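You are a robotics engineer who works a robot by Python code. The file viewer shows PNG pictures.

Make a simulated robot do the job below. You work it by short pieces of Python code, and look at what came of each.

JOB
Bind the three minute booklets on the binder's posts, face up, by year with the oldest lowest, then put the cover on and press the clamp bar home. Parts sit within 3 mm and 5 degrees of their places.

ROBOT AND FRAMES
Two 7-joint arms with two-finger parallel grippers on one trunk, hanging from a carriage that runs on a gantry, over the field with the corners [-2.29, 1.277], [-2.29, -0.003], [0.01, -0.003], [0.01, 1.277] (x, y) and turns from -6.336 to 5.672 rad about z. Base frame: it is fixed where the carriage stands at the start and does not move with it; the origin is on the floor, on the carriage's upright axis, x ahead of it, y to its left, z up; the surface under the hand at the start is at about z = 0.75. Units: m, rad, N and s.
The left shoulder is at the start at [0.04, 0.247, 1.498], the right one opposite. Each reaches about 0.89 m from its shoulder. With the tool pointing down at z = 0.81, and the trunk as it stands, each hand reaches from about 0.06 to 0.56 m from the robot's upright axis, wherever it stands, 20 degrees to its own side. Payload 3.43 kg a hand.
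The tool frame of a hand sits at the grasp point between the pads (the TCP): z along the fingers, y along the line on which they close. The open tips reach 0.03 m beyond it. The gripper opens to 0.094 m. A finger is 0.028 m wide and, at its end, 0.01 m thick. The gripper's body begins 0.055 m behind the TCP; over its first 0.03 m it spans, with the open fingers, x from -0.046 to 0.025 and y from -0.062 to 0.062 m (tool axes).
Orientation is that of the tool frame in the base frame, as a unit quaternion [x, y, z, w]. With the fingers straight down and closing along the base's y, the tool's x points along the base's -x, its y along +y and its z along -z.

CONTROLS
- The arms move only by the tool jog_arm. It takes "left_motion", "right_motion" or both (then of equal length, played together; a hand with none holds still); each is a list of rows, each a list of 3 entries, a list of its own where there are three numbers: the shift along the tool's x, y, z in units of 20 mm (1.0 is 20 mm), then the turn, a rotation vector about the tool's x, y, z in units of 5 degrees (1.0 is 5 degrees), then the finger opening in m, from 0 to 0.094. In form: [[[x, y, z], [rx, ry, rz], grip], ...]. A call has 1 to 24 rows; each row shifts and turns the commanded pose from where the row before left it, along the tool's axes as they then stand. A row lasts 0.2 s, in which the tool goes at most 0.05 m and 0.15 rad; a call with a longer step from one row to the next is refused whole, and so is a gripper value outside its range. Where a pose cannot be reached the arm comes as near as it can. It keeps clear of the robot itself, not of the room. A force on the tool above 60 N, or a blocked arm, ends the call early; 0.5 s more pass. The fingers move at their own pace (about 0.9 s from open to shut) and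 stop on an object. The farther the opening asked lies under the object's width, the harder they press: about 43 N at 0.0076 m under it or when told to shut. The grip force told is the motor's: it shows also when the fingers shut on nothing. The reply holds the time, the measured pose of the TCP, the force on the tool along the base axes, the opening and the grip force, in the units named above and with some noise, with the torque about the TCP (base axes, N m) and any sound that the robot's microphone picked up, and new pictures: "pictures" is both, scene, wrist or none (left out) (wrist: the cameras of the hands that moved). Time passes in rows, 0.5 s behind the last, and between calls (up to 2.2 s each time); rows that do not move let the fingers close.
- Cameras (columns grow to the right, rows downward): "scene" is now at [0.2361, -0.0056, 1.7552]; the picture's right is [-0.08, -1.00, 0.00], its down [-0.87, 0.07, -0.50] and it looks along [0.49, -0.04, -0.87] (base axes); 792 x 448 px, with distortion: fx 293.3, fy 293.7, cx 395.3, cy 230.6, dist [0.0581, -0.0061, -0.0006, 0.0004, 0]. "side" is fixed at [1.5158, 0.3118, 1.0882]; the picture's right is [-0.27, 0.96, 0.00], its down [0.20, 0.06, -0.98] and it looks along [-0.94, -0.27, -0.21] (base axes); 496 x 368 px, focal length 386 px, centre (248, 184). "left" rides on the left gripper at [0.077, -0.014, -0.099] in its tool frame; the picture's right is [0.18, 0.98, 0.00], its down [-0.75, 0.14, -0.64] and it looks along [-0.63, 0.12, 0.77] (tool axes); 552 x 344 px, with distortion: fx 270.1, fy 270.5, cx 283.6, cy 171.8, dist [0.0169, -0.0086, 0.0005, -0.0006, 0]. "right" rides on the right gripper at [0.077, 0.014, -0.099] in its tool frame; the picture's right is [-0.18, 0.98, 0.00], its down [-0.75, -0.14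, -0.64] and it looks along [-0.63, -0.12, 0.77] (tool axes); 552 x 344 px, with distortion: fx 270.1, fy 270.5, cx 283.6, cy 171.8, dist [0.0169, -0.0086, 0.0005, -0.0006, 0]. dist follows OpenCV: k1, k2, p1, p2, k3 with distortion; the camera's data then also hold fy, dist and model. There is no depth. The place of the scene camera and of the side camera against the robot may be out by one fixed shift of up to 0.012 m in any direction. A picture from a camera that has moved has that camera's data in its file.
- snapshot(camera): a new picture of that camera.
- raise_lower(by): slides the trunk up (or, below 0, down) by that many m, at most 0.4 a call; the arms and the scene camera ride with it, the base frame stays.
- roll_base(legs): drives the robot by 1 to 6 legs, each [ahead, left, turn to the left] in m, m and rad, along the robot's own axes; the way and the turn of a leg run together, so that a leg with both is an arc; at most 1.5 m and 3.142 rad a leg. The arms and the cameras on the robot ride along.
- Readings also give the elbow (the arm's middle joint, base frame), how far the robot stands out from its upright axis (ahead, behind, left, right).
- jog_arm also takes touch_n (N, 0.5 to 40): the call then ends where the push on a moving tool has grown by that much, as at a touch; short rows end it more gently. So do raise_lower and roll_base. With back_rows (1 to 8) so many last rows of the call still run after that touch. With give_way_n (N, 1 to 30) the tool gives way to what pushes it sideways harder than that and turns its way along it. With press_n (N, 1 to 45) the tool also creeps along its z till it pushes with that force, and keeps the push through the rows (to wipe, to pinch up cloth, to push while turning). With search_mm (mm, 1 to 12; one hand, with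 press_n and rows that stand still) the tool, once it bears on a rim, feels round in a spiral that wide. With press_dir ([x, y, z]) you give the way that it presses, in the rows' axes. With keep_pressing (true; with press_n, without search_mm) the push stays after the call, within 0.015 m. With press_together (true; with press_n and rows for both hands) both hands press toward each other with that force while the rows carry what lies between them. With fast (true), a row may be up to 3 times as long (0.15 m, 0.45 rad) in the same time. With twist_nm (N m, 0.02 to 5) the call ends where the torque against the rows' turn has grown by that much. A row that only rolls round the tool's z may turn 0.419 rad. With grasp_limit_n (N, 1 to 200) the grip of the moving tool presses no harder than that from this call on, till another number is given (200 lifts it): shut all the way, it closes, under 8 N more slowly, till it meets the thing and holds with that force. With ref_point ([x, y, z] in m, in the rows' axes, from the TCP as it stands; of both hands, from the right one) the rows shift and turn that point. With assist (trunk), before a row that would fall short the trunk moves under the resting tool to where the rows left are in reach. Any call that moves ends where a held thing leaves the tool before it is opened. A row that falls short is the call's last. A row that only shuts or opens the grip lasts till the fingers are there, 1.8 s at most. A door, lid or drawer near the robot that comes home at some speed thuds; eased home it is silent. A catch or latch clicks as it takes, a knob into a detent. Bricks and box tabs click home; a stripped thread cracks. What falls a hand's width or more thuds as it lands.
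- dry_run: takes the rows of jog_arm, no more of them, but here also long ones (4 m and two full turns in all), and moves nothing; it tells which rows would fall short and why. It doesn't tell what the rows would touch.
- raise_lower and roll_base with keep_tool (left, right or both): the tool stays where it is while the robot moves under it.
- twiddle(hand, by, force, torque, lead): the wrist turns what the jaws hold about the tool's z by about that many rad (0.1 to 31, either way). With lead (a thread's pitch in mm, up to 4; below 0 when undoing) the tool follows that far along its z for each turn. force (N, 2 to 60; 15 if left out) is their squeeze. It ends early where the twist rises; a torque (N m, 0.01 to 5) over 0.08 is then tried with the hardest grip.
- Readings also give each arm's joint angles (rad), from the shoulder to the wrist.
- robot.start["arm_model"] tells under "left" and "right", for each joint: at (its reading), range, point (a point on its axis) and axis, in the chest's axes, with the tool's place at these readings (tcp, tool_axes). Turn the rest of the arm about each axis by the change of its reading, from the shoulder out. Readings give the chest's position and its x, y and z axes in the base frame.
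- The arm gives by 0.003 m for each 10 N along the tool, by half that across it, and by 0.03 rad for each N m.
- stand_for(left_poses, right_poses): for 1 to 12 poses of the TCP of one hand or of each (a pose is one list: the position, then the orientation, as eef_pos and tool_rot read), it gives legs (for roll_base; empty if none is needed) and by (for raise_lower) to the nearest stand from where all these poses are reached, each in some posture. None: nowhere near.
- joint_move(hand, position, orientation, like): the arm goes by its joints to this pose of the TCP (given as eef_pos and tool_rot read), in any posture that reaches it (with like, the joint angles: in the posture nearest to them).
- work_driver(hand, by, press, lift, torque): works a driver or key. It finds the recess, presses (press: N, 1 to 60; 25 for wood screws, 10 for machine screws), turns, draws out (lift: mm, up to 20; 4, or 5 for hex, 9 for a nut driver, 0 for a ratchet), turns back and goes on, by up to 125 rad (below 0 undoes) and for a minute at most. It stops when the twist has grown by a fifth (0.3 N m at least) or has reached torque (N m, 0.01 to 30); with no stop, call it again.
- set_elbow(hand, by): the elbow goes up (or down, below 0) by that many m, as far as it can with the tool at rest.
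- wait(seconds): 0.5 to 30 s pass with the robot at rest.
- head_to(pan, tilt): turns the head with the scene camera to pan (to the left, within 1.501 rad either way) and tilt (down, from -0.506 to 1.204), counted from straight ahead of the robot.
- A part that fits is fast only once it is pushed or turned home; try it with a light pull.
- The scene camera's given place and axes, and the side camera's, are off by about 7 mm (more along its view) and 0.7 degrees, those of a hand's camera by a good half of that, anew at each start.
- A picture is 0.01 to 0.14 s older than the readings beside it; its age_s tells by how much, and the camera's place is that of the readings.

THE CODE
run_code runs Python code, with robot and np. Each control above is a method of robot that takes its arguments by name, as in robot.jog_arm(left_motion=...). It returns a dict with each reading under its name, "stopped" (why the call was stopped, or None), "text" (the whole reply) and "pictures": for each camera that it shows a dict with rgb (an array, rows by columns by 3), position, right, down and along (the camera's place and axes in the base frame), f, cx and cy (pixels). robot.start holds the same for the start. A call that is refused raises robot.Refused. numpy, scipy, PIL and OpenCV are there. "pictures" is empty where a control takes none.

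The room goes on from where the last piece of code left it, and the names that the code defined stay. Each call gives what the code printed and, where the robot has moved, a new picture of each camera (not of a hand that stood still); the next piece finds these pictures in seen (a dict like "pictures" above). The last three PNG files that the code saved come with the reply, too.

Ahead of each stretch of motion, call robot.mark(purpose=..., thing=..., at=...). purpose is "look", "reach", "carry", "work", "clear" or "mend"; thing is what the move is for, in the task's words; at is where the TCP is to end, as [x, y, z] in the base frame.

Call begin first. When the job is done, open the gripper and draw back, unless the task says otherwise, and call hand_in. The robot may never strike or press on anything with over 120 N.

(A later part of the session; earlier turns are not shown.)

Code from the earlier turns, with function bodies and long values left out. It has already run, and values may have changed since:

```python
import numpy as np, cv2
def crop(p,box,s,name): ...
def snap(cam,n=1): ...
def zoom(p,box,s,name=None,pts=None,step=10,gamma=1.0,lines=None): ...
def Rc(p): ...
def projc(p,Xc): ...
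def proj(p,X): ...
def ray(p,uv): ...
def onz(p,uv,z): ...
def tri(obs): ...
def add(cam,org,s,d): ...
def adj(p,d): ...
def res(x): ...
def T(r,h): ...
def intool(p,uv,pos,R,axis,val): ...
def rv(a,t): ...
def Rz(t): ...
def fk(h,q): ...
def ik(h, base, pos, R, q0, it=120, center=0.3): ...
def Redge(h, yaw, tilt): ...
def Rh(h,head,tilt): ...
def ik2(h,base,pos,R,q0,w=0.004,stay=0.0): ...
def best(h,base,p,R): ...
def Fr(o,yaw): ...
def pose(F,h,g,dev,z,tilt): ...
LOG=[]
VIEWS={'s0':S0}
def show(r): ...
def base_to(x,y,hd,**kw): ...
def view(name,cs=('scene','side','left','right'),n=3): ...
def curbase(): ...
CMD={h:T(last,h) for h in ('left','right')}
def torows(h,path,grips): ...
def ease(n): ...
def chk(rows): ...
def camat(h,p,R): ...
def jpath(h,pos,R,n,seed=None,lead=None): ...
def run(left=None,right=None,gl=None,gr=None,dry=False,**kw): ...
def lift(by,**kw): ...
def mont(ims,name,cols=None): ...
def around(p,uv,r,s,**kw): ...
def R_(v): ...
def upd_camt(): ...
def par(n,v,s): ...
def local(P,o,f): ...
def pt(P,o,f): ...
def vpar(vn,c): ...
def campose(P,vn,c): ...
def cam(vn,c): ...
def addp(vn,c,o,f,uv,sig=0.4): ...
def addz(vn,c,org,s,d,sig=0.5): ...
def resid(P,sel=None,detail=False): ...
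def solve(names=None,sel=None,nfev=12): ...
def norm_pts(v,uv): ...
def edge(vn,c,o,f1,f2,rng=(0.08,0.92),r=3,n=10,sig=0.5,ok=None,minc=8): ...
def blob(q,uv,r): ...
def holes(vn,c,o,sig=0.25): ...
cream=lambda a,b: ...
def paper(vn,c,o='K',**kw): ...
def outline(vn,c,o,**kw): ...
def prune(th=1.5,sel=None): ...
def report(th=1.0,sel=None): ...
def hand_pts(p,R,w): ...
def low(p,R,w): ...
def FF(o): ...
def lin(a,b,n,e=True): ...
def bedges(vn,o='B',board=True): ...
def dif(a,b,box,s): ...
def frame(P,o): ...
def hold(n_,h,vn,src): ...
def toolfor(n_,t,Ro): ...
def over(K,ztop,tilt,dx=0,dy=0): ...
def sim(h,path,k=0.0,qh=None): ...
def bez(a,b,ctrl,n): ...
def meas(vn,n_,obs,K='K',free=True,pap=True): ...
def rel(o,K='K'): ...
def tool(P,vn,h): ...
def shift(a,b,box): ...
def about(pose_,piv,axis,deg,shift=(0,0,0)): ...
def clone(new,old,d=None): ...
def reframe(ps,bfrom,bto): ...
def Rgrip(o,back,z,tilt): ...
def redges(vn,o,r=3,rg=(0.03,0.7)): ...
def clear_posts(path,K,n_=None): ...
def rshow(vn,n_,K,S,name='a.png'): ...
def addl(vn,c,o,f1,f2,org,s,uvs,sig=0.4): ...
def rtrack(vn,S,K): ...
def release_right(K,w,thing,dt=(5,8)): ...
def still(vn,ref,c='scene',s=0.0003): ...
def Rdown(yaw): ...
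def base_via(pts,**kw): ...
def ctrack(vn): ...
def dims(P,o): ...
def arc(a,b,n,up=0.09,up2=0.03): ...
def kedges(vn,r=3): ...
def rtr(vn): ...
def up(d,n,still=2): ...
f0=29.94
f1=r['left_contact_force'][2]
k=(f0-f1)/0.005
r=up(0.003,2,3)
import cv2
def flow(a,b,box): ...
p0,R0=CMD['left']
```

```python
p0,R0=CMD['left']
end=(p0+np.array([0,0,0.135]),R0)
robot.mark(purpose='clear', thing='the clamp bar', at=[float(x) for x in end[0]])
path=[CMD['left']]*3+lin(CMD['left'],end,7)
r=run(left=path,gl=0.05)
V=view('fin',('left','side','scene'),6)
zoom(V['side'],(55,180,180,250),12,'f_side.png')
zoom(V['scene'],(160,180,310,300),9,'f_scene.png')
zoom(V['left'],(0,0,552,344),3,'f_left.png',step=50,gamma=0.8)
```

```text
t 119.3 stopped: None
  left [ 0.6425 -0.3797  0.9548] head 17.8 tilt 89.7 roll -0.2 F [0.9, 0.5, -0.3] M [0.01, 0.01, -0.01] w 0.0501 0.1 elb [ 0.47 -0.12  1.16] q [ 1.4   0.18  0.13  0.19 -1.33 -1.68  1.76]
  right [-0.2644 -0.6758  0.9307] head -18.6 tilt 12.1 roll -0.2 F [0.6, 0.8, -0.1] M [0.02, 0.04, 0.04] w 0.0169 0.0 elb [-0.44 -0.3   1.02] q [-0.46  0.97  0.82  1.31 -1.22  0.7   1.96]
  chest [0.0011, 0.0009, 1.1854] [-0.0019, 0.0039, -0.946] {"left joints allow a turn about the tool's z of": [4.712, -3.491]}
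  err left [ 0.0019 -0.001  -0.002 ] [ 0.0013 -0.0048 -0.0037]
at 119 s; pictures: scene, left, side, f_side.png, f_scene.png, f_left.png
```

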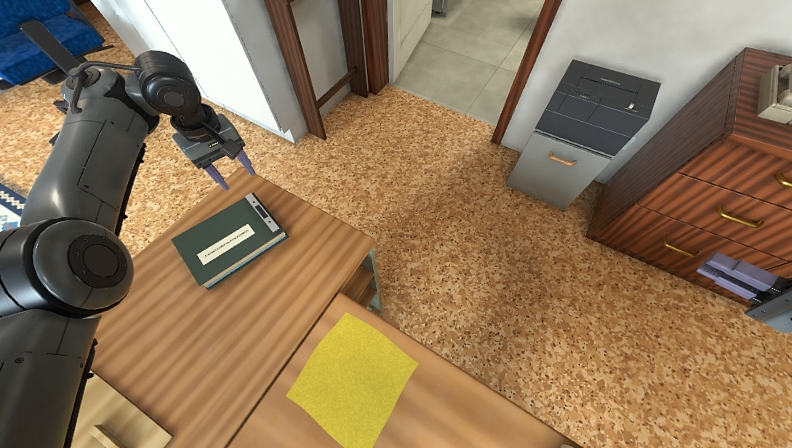

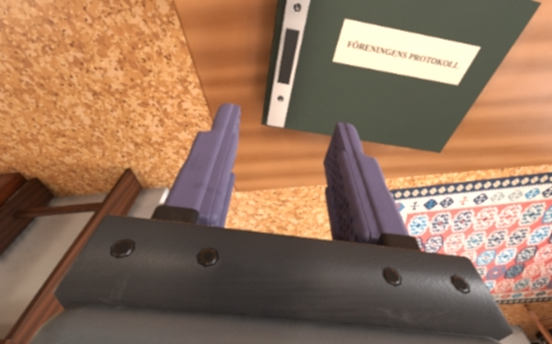

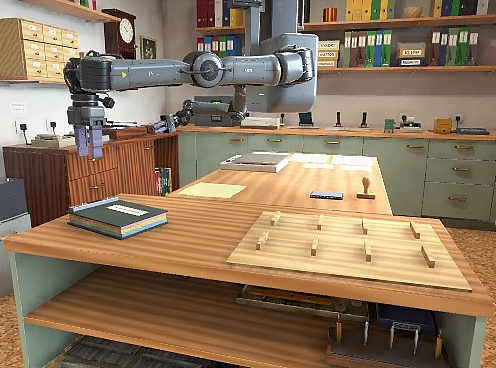

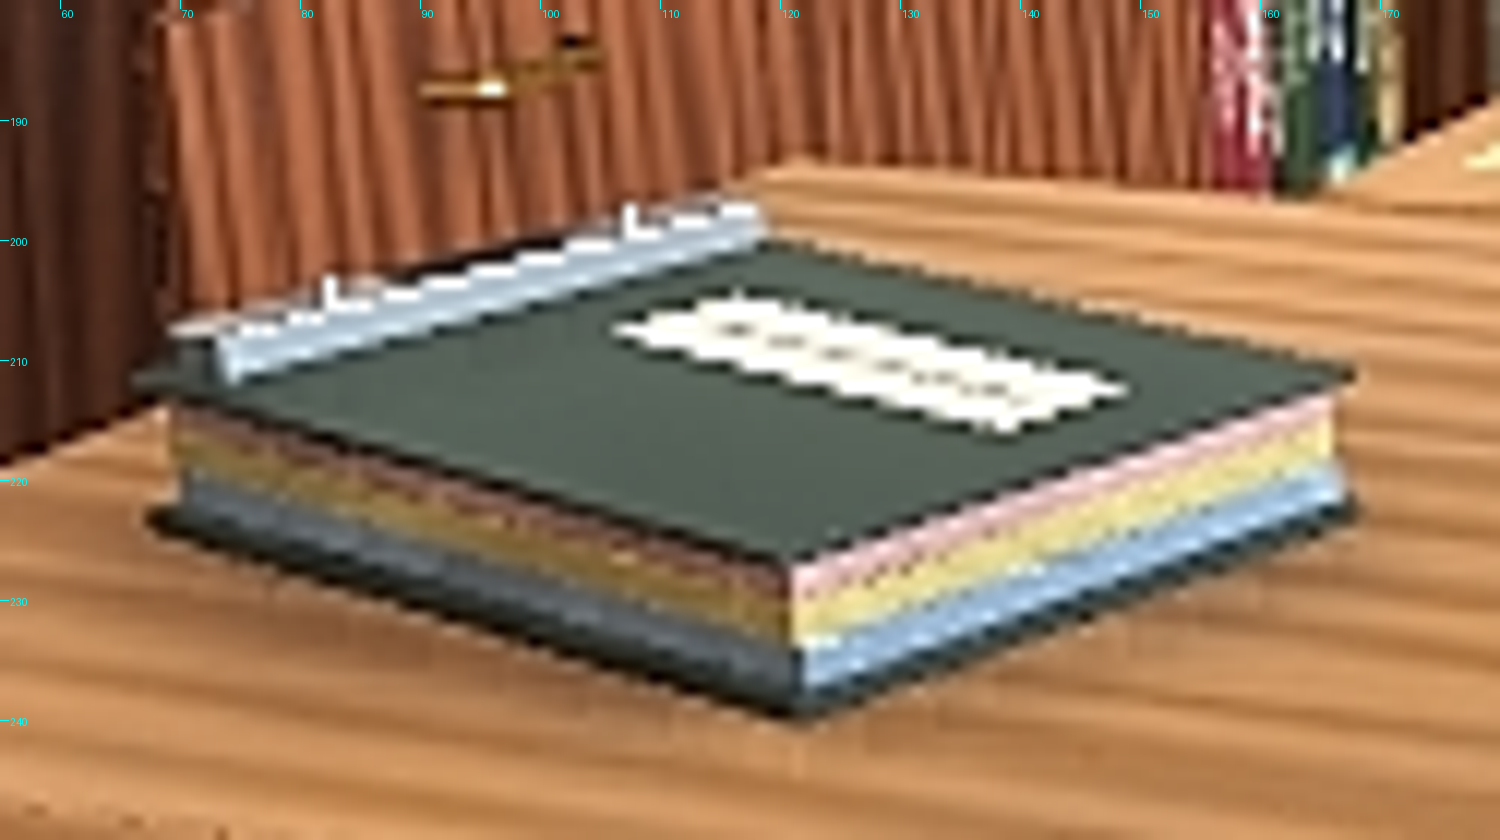

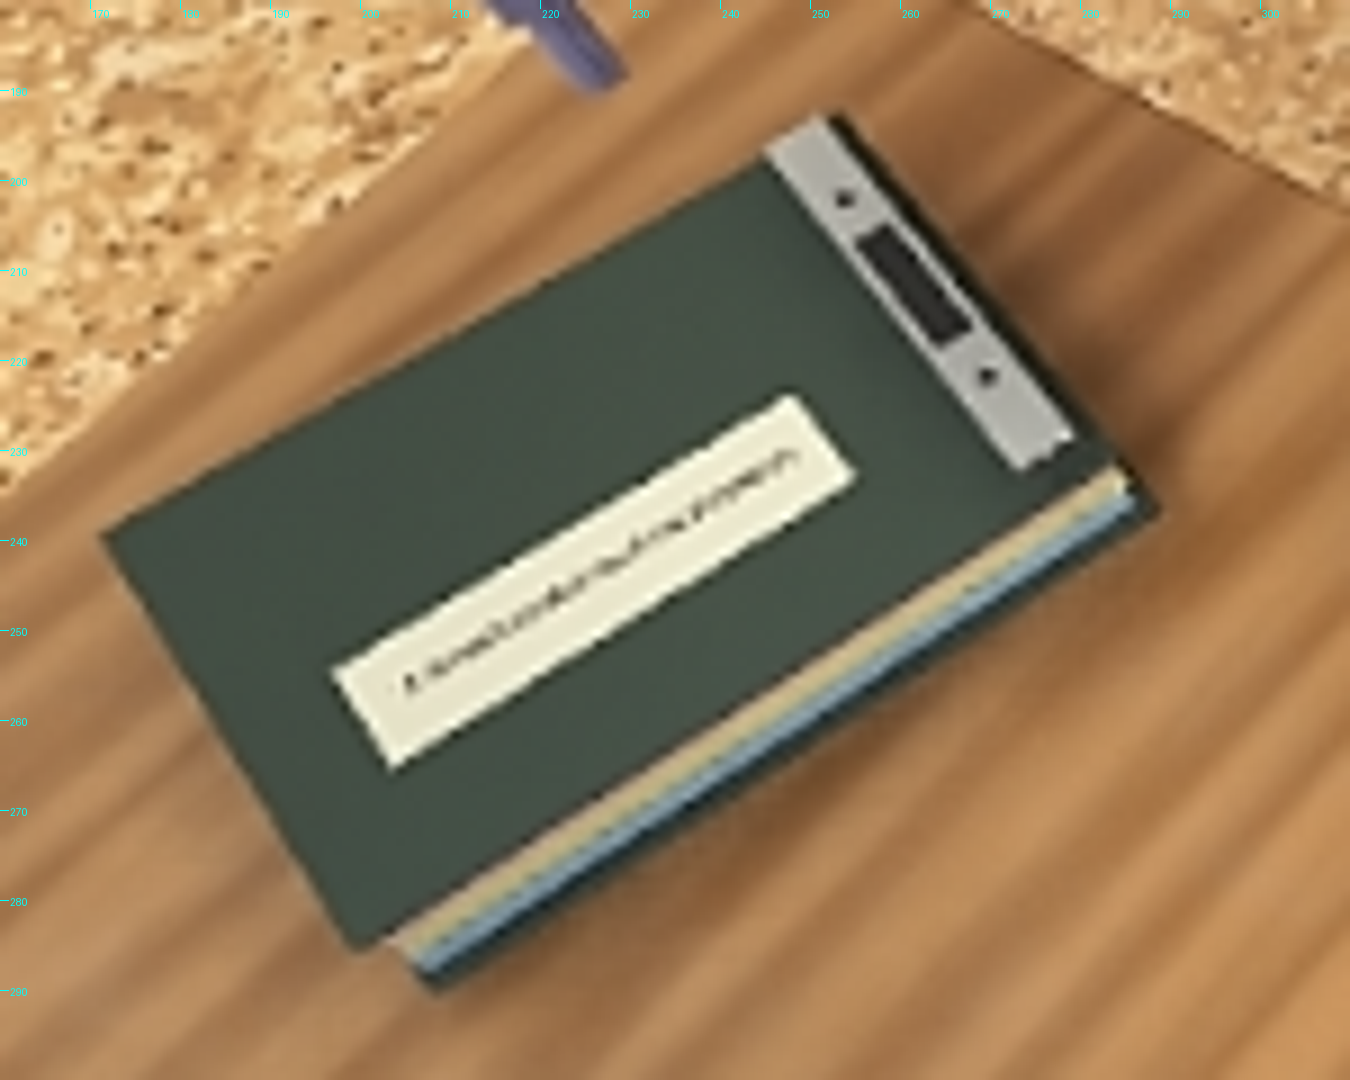

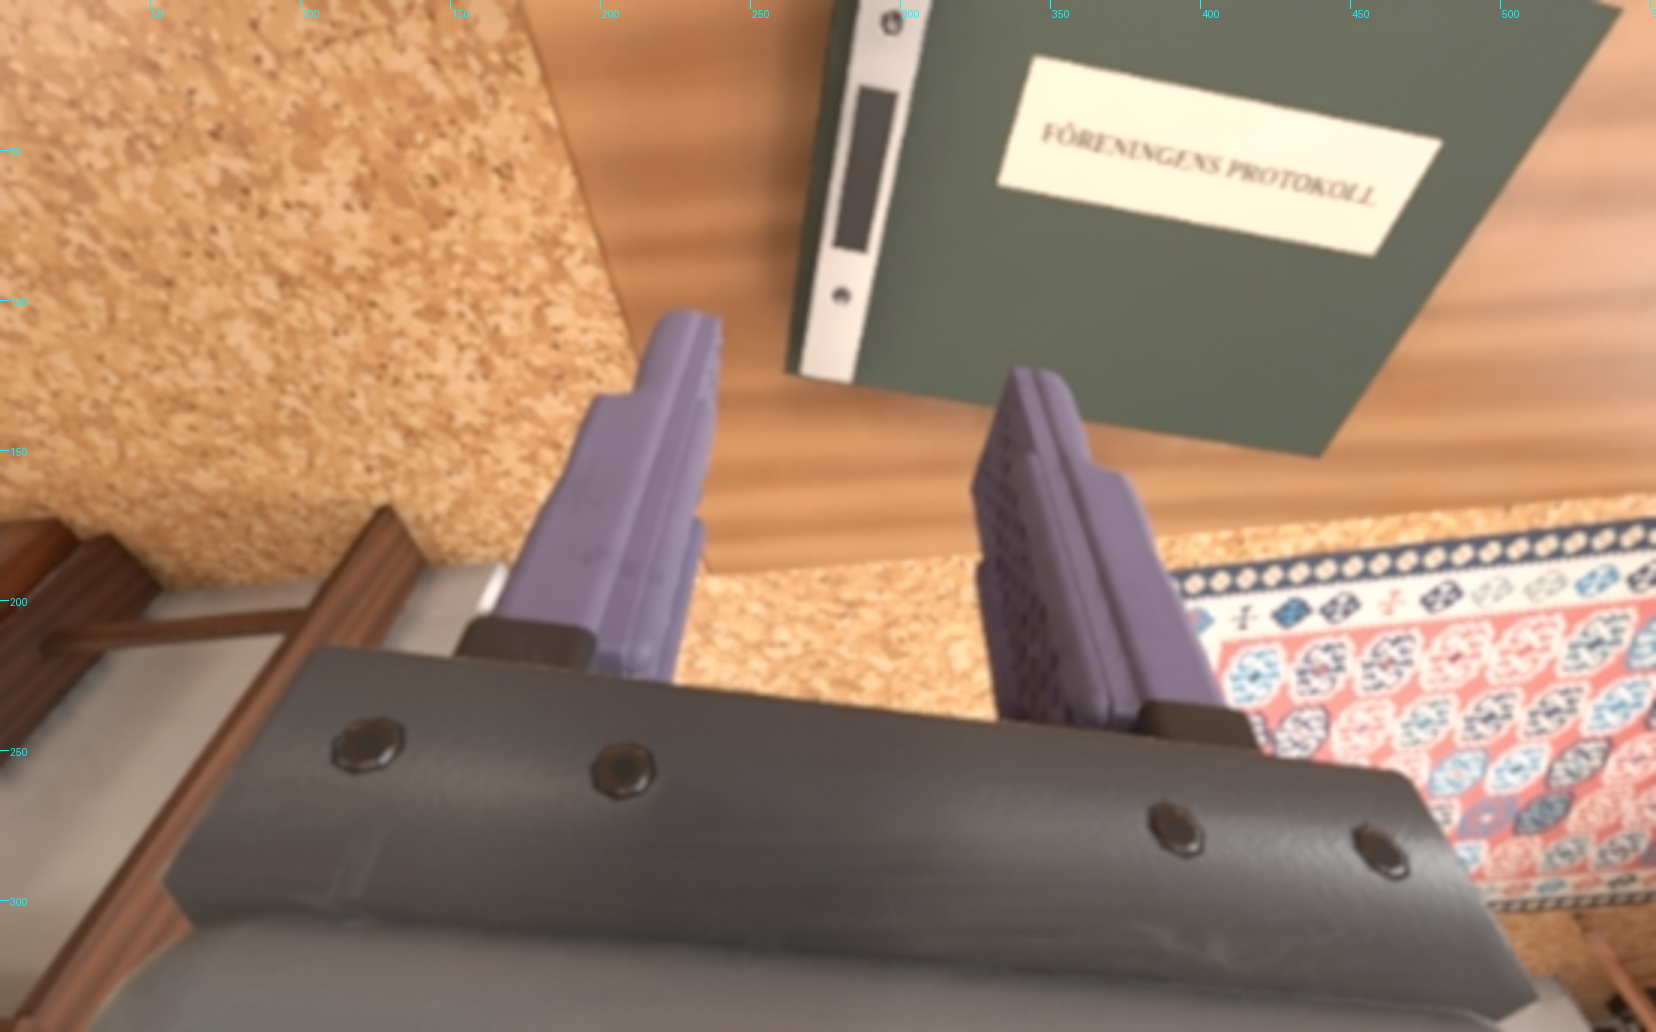

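Request:
hand_in()

```text
Handed in.
```

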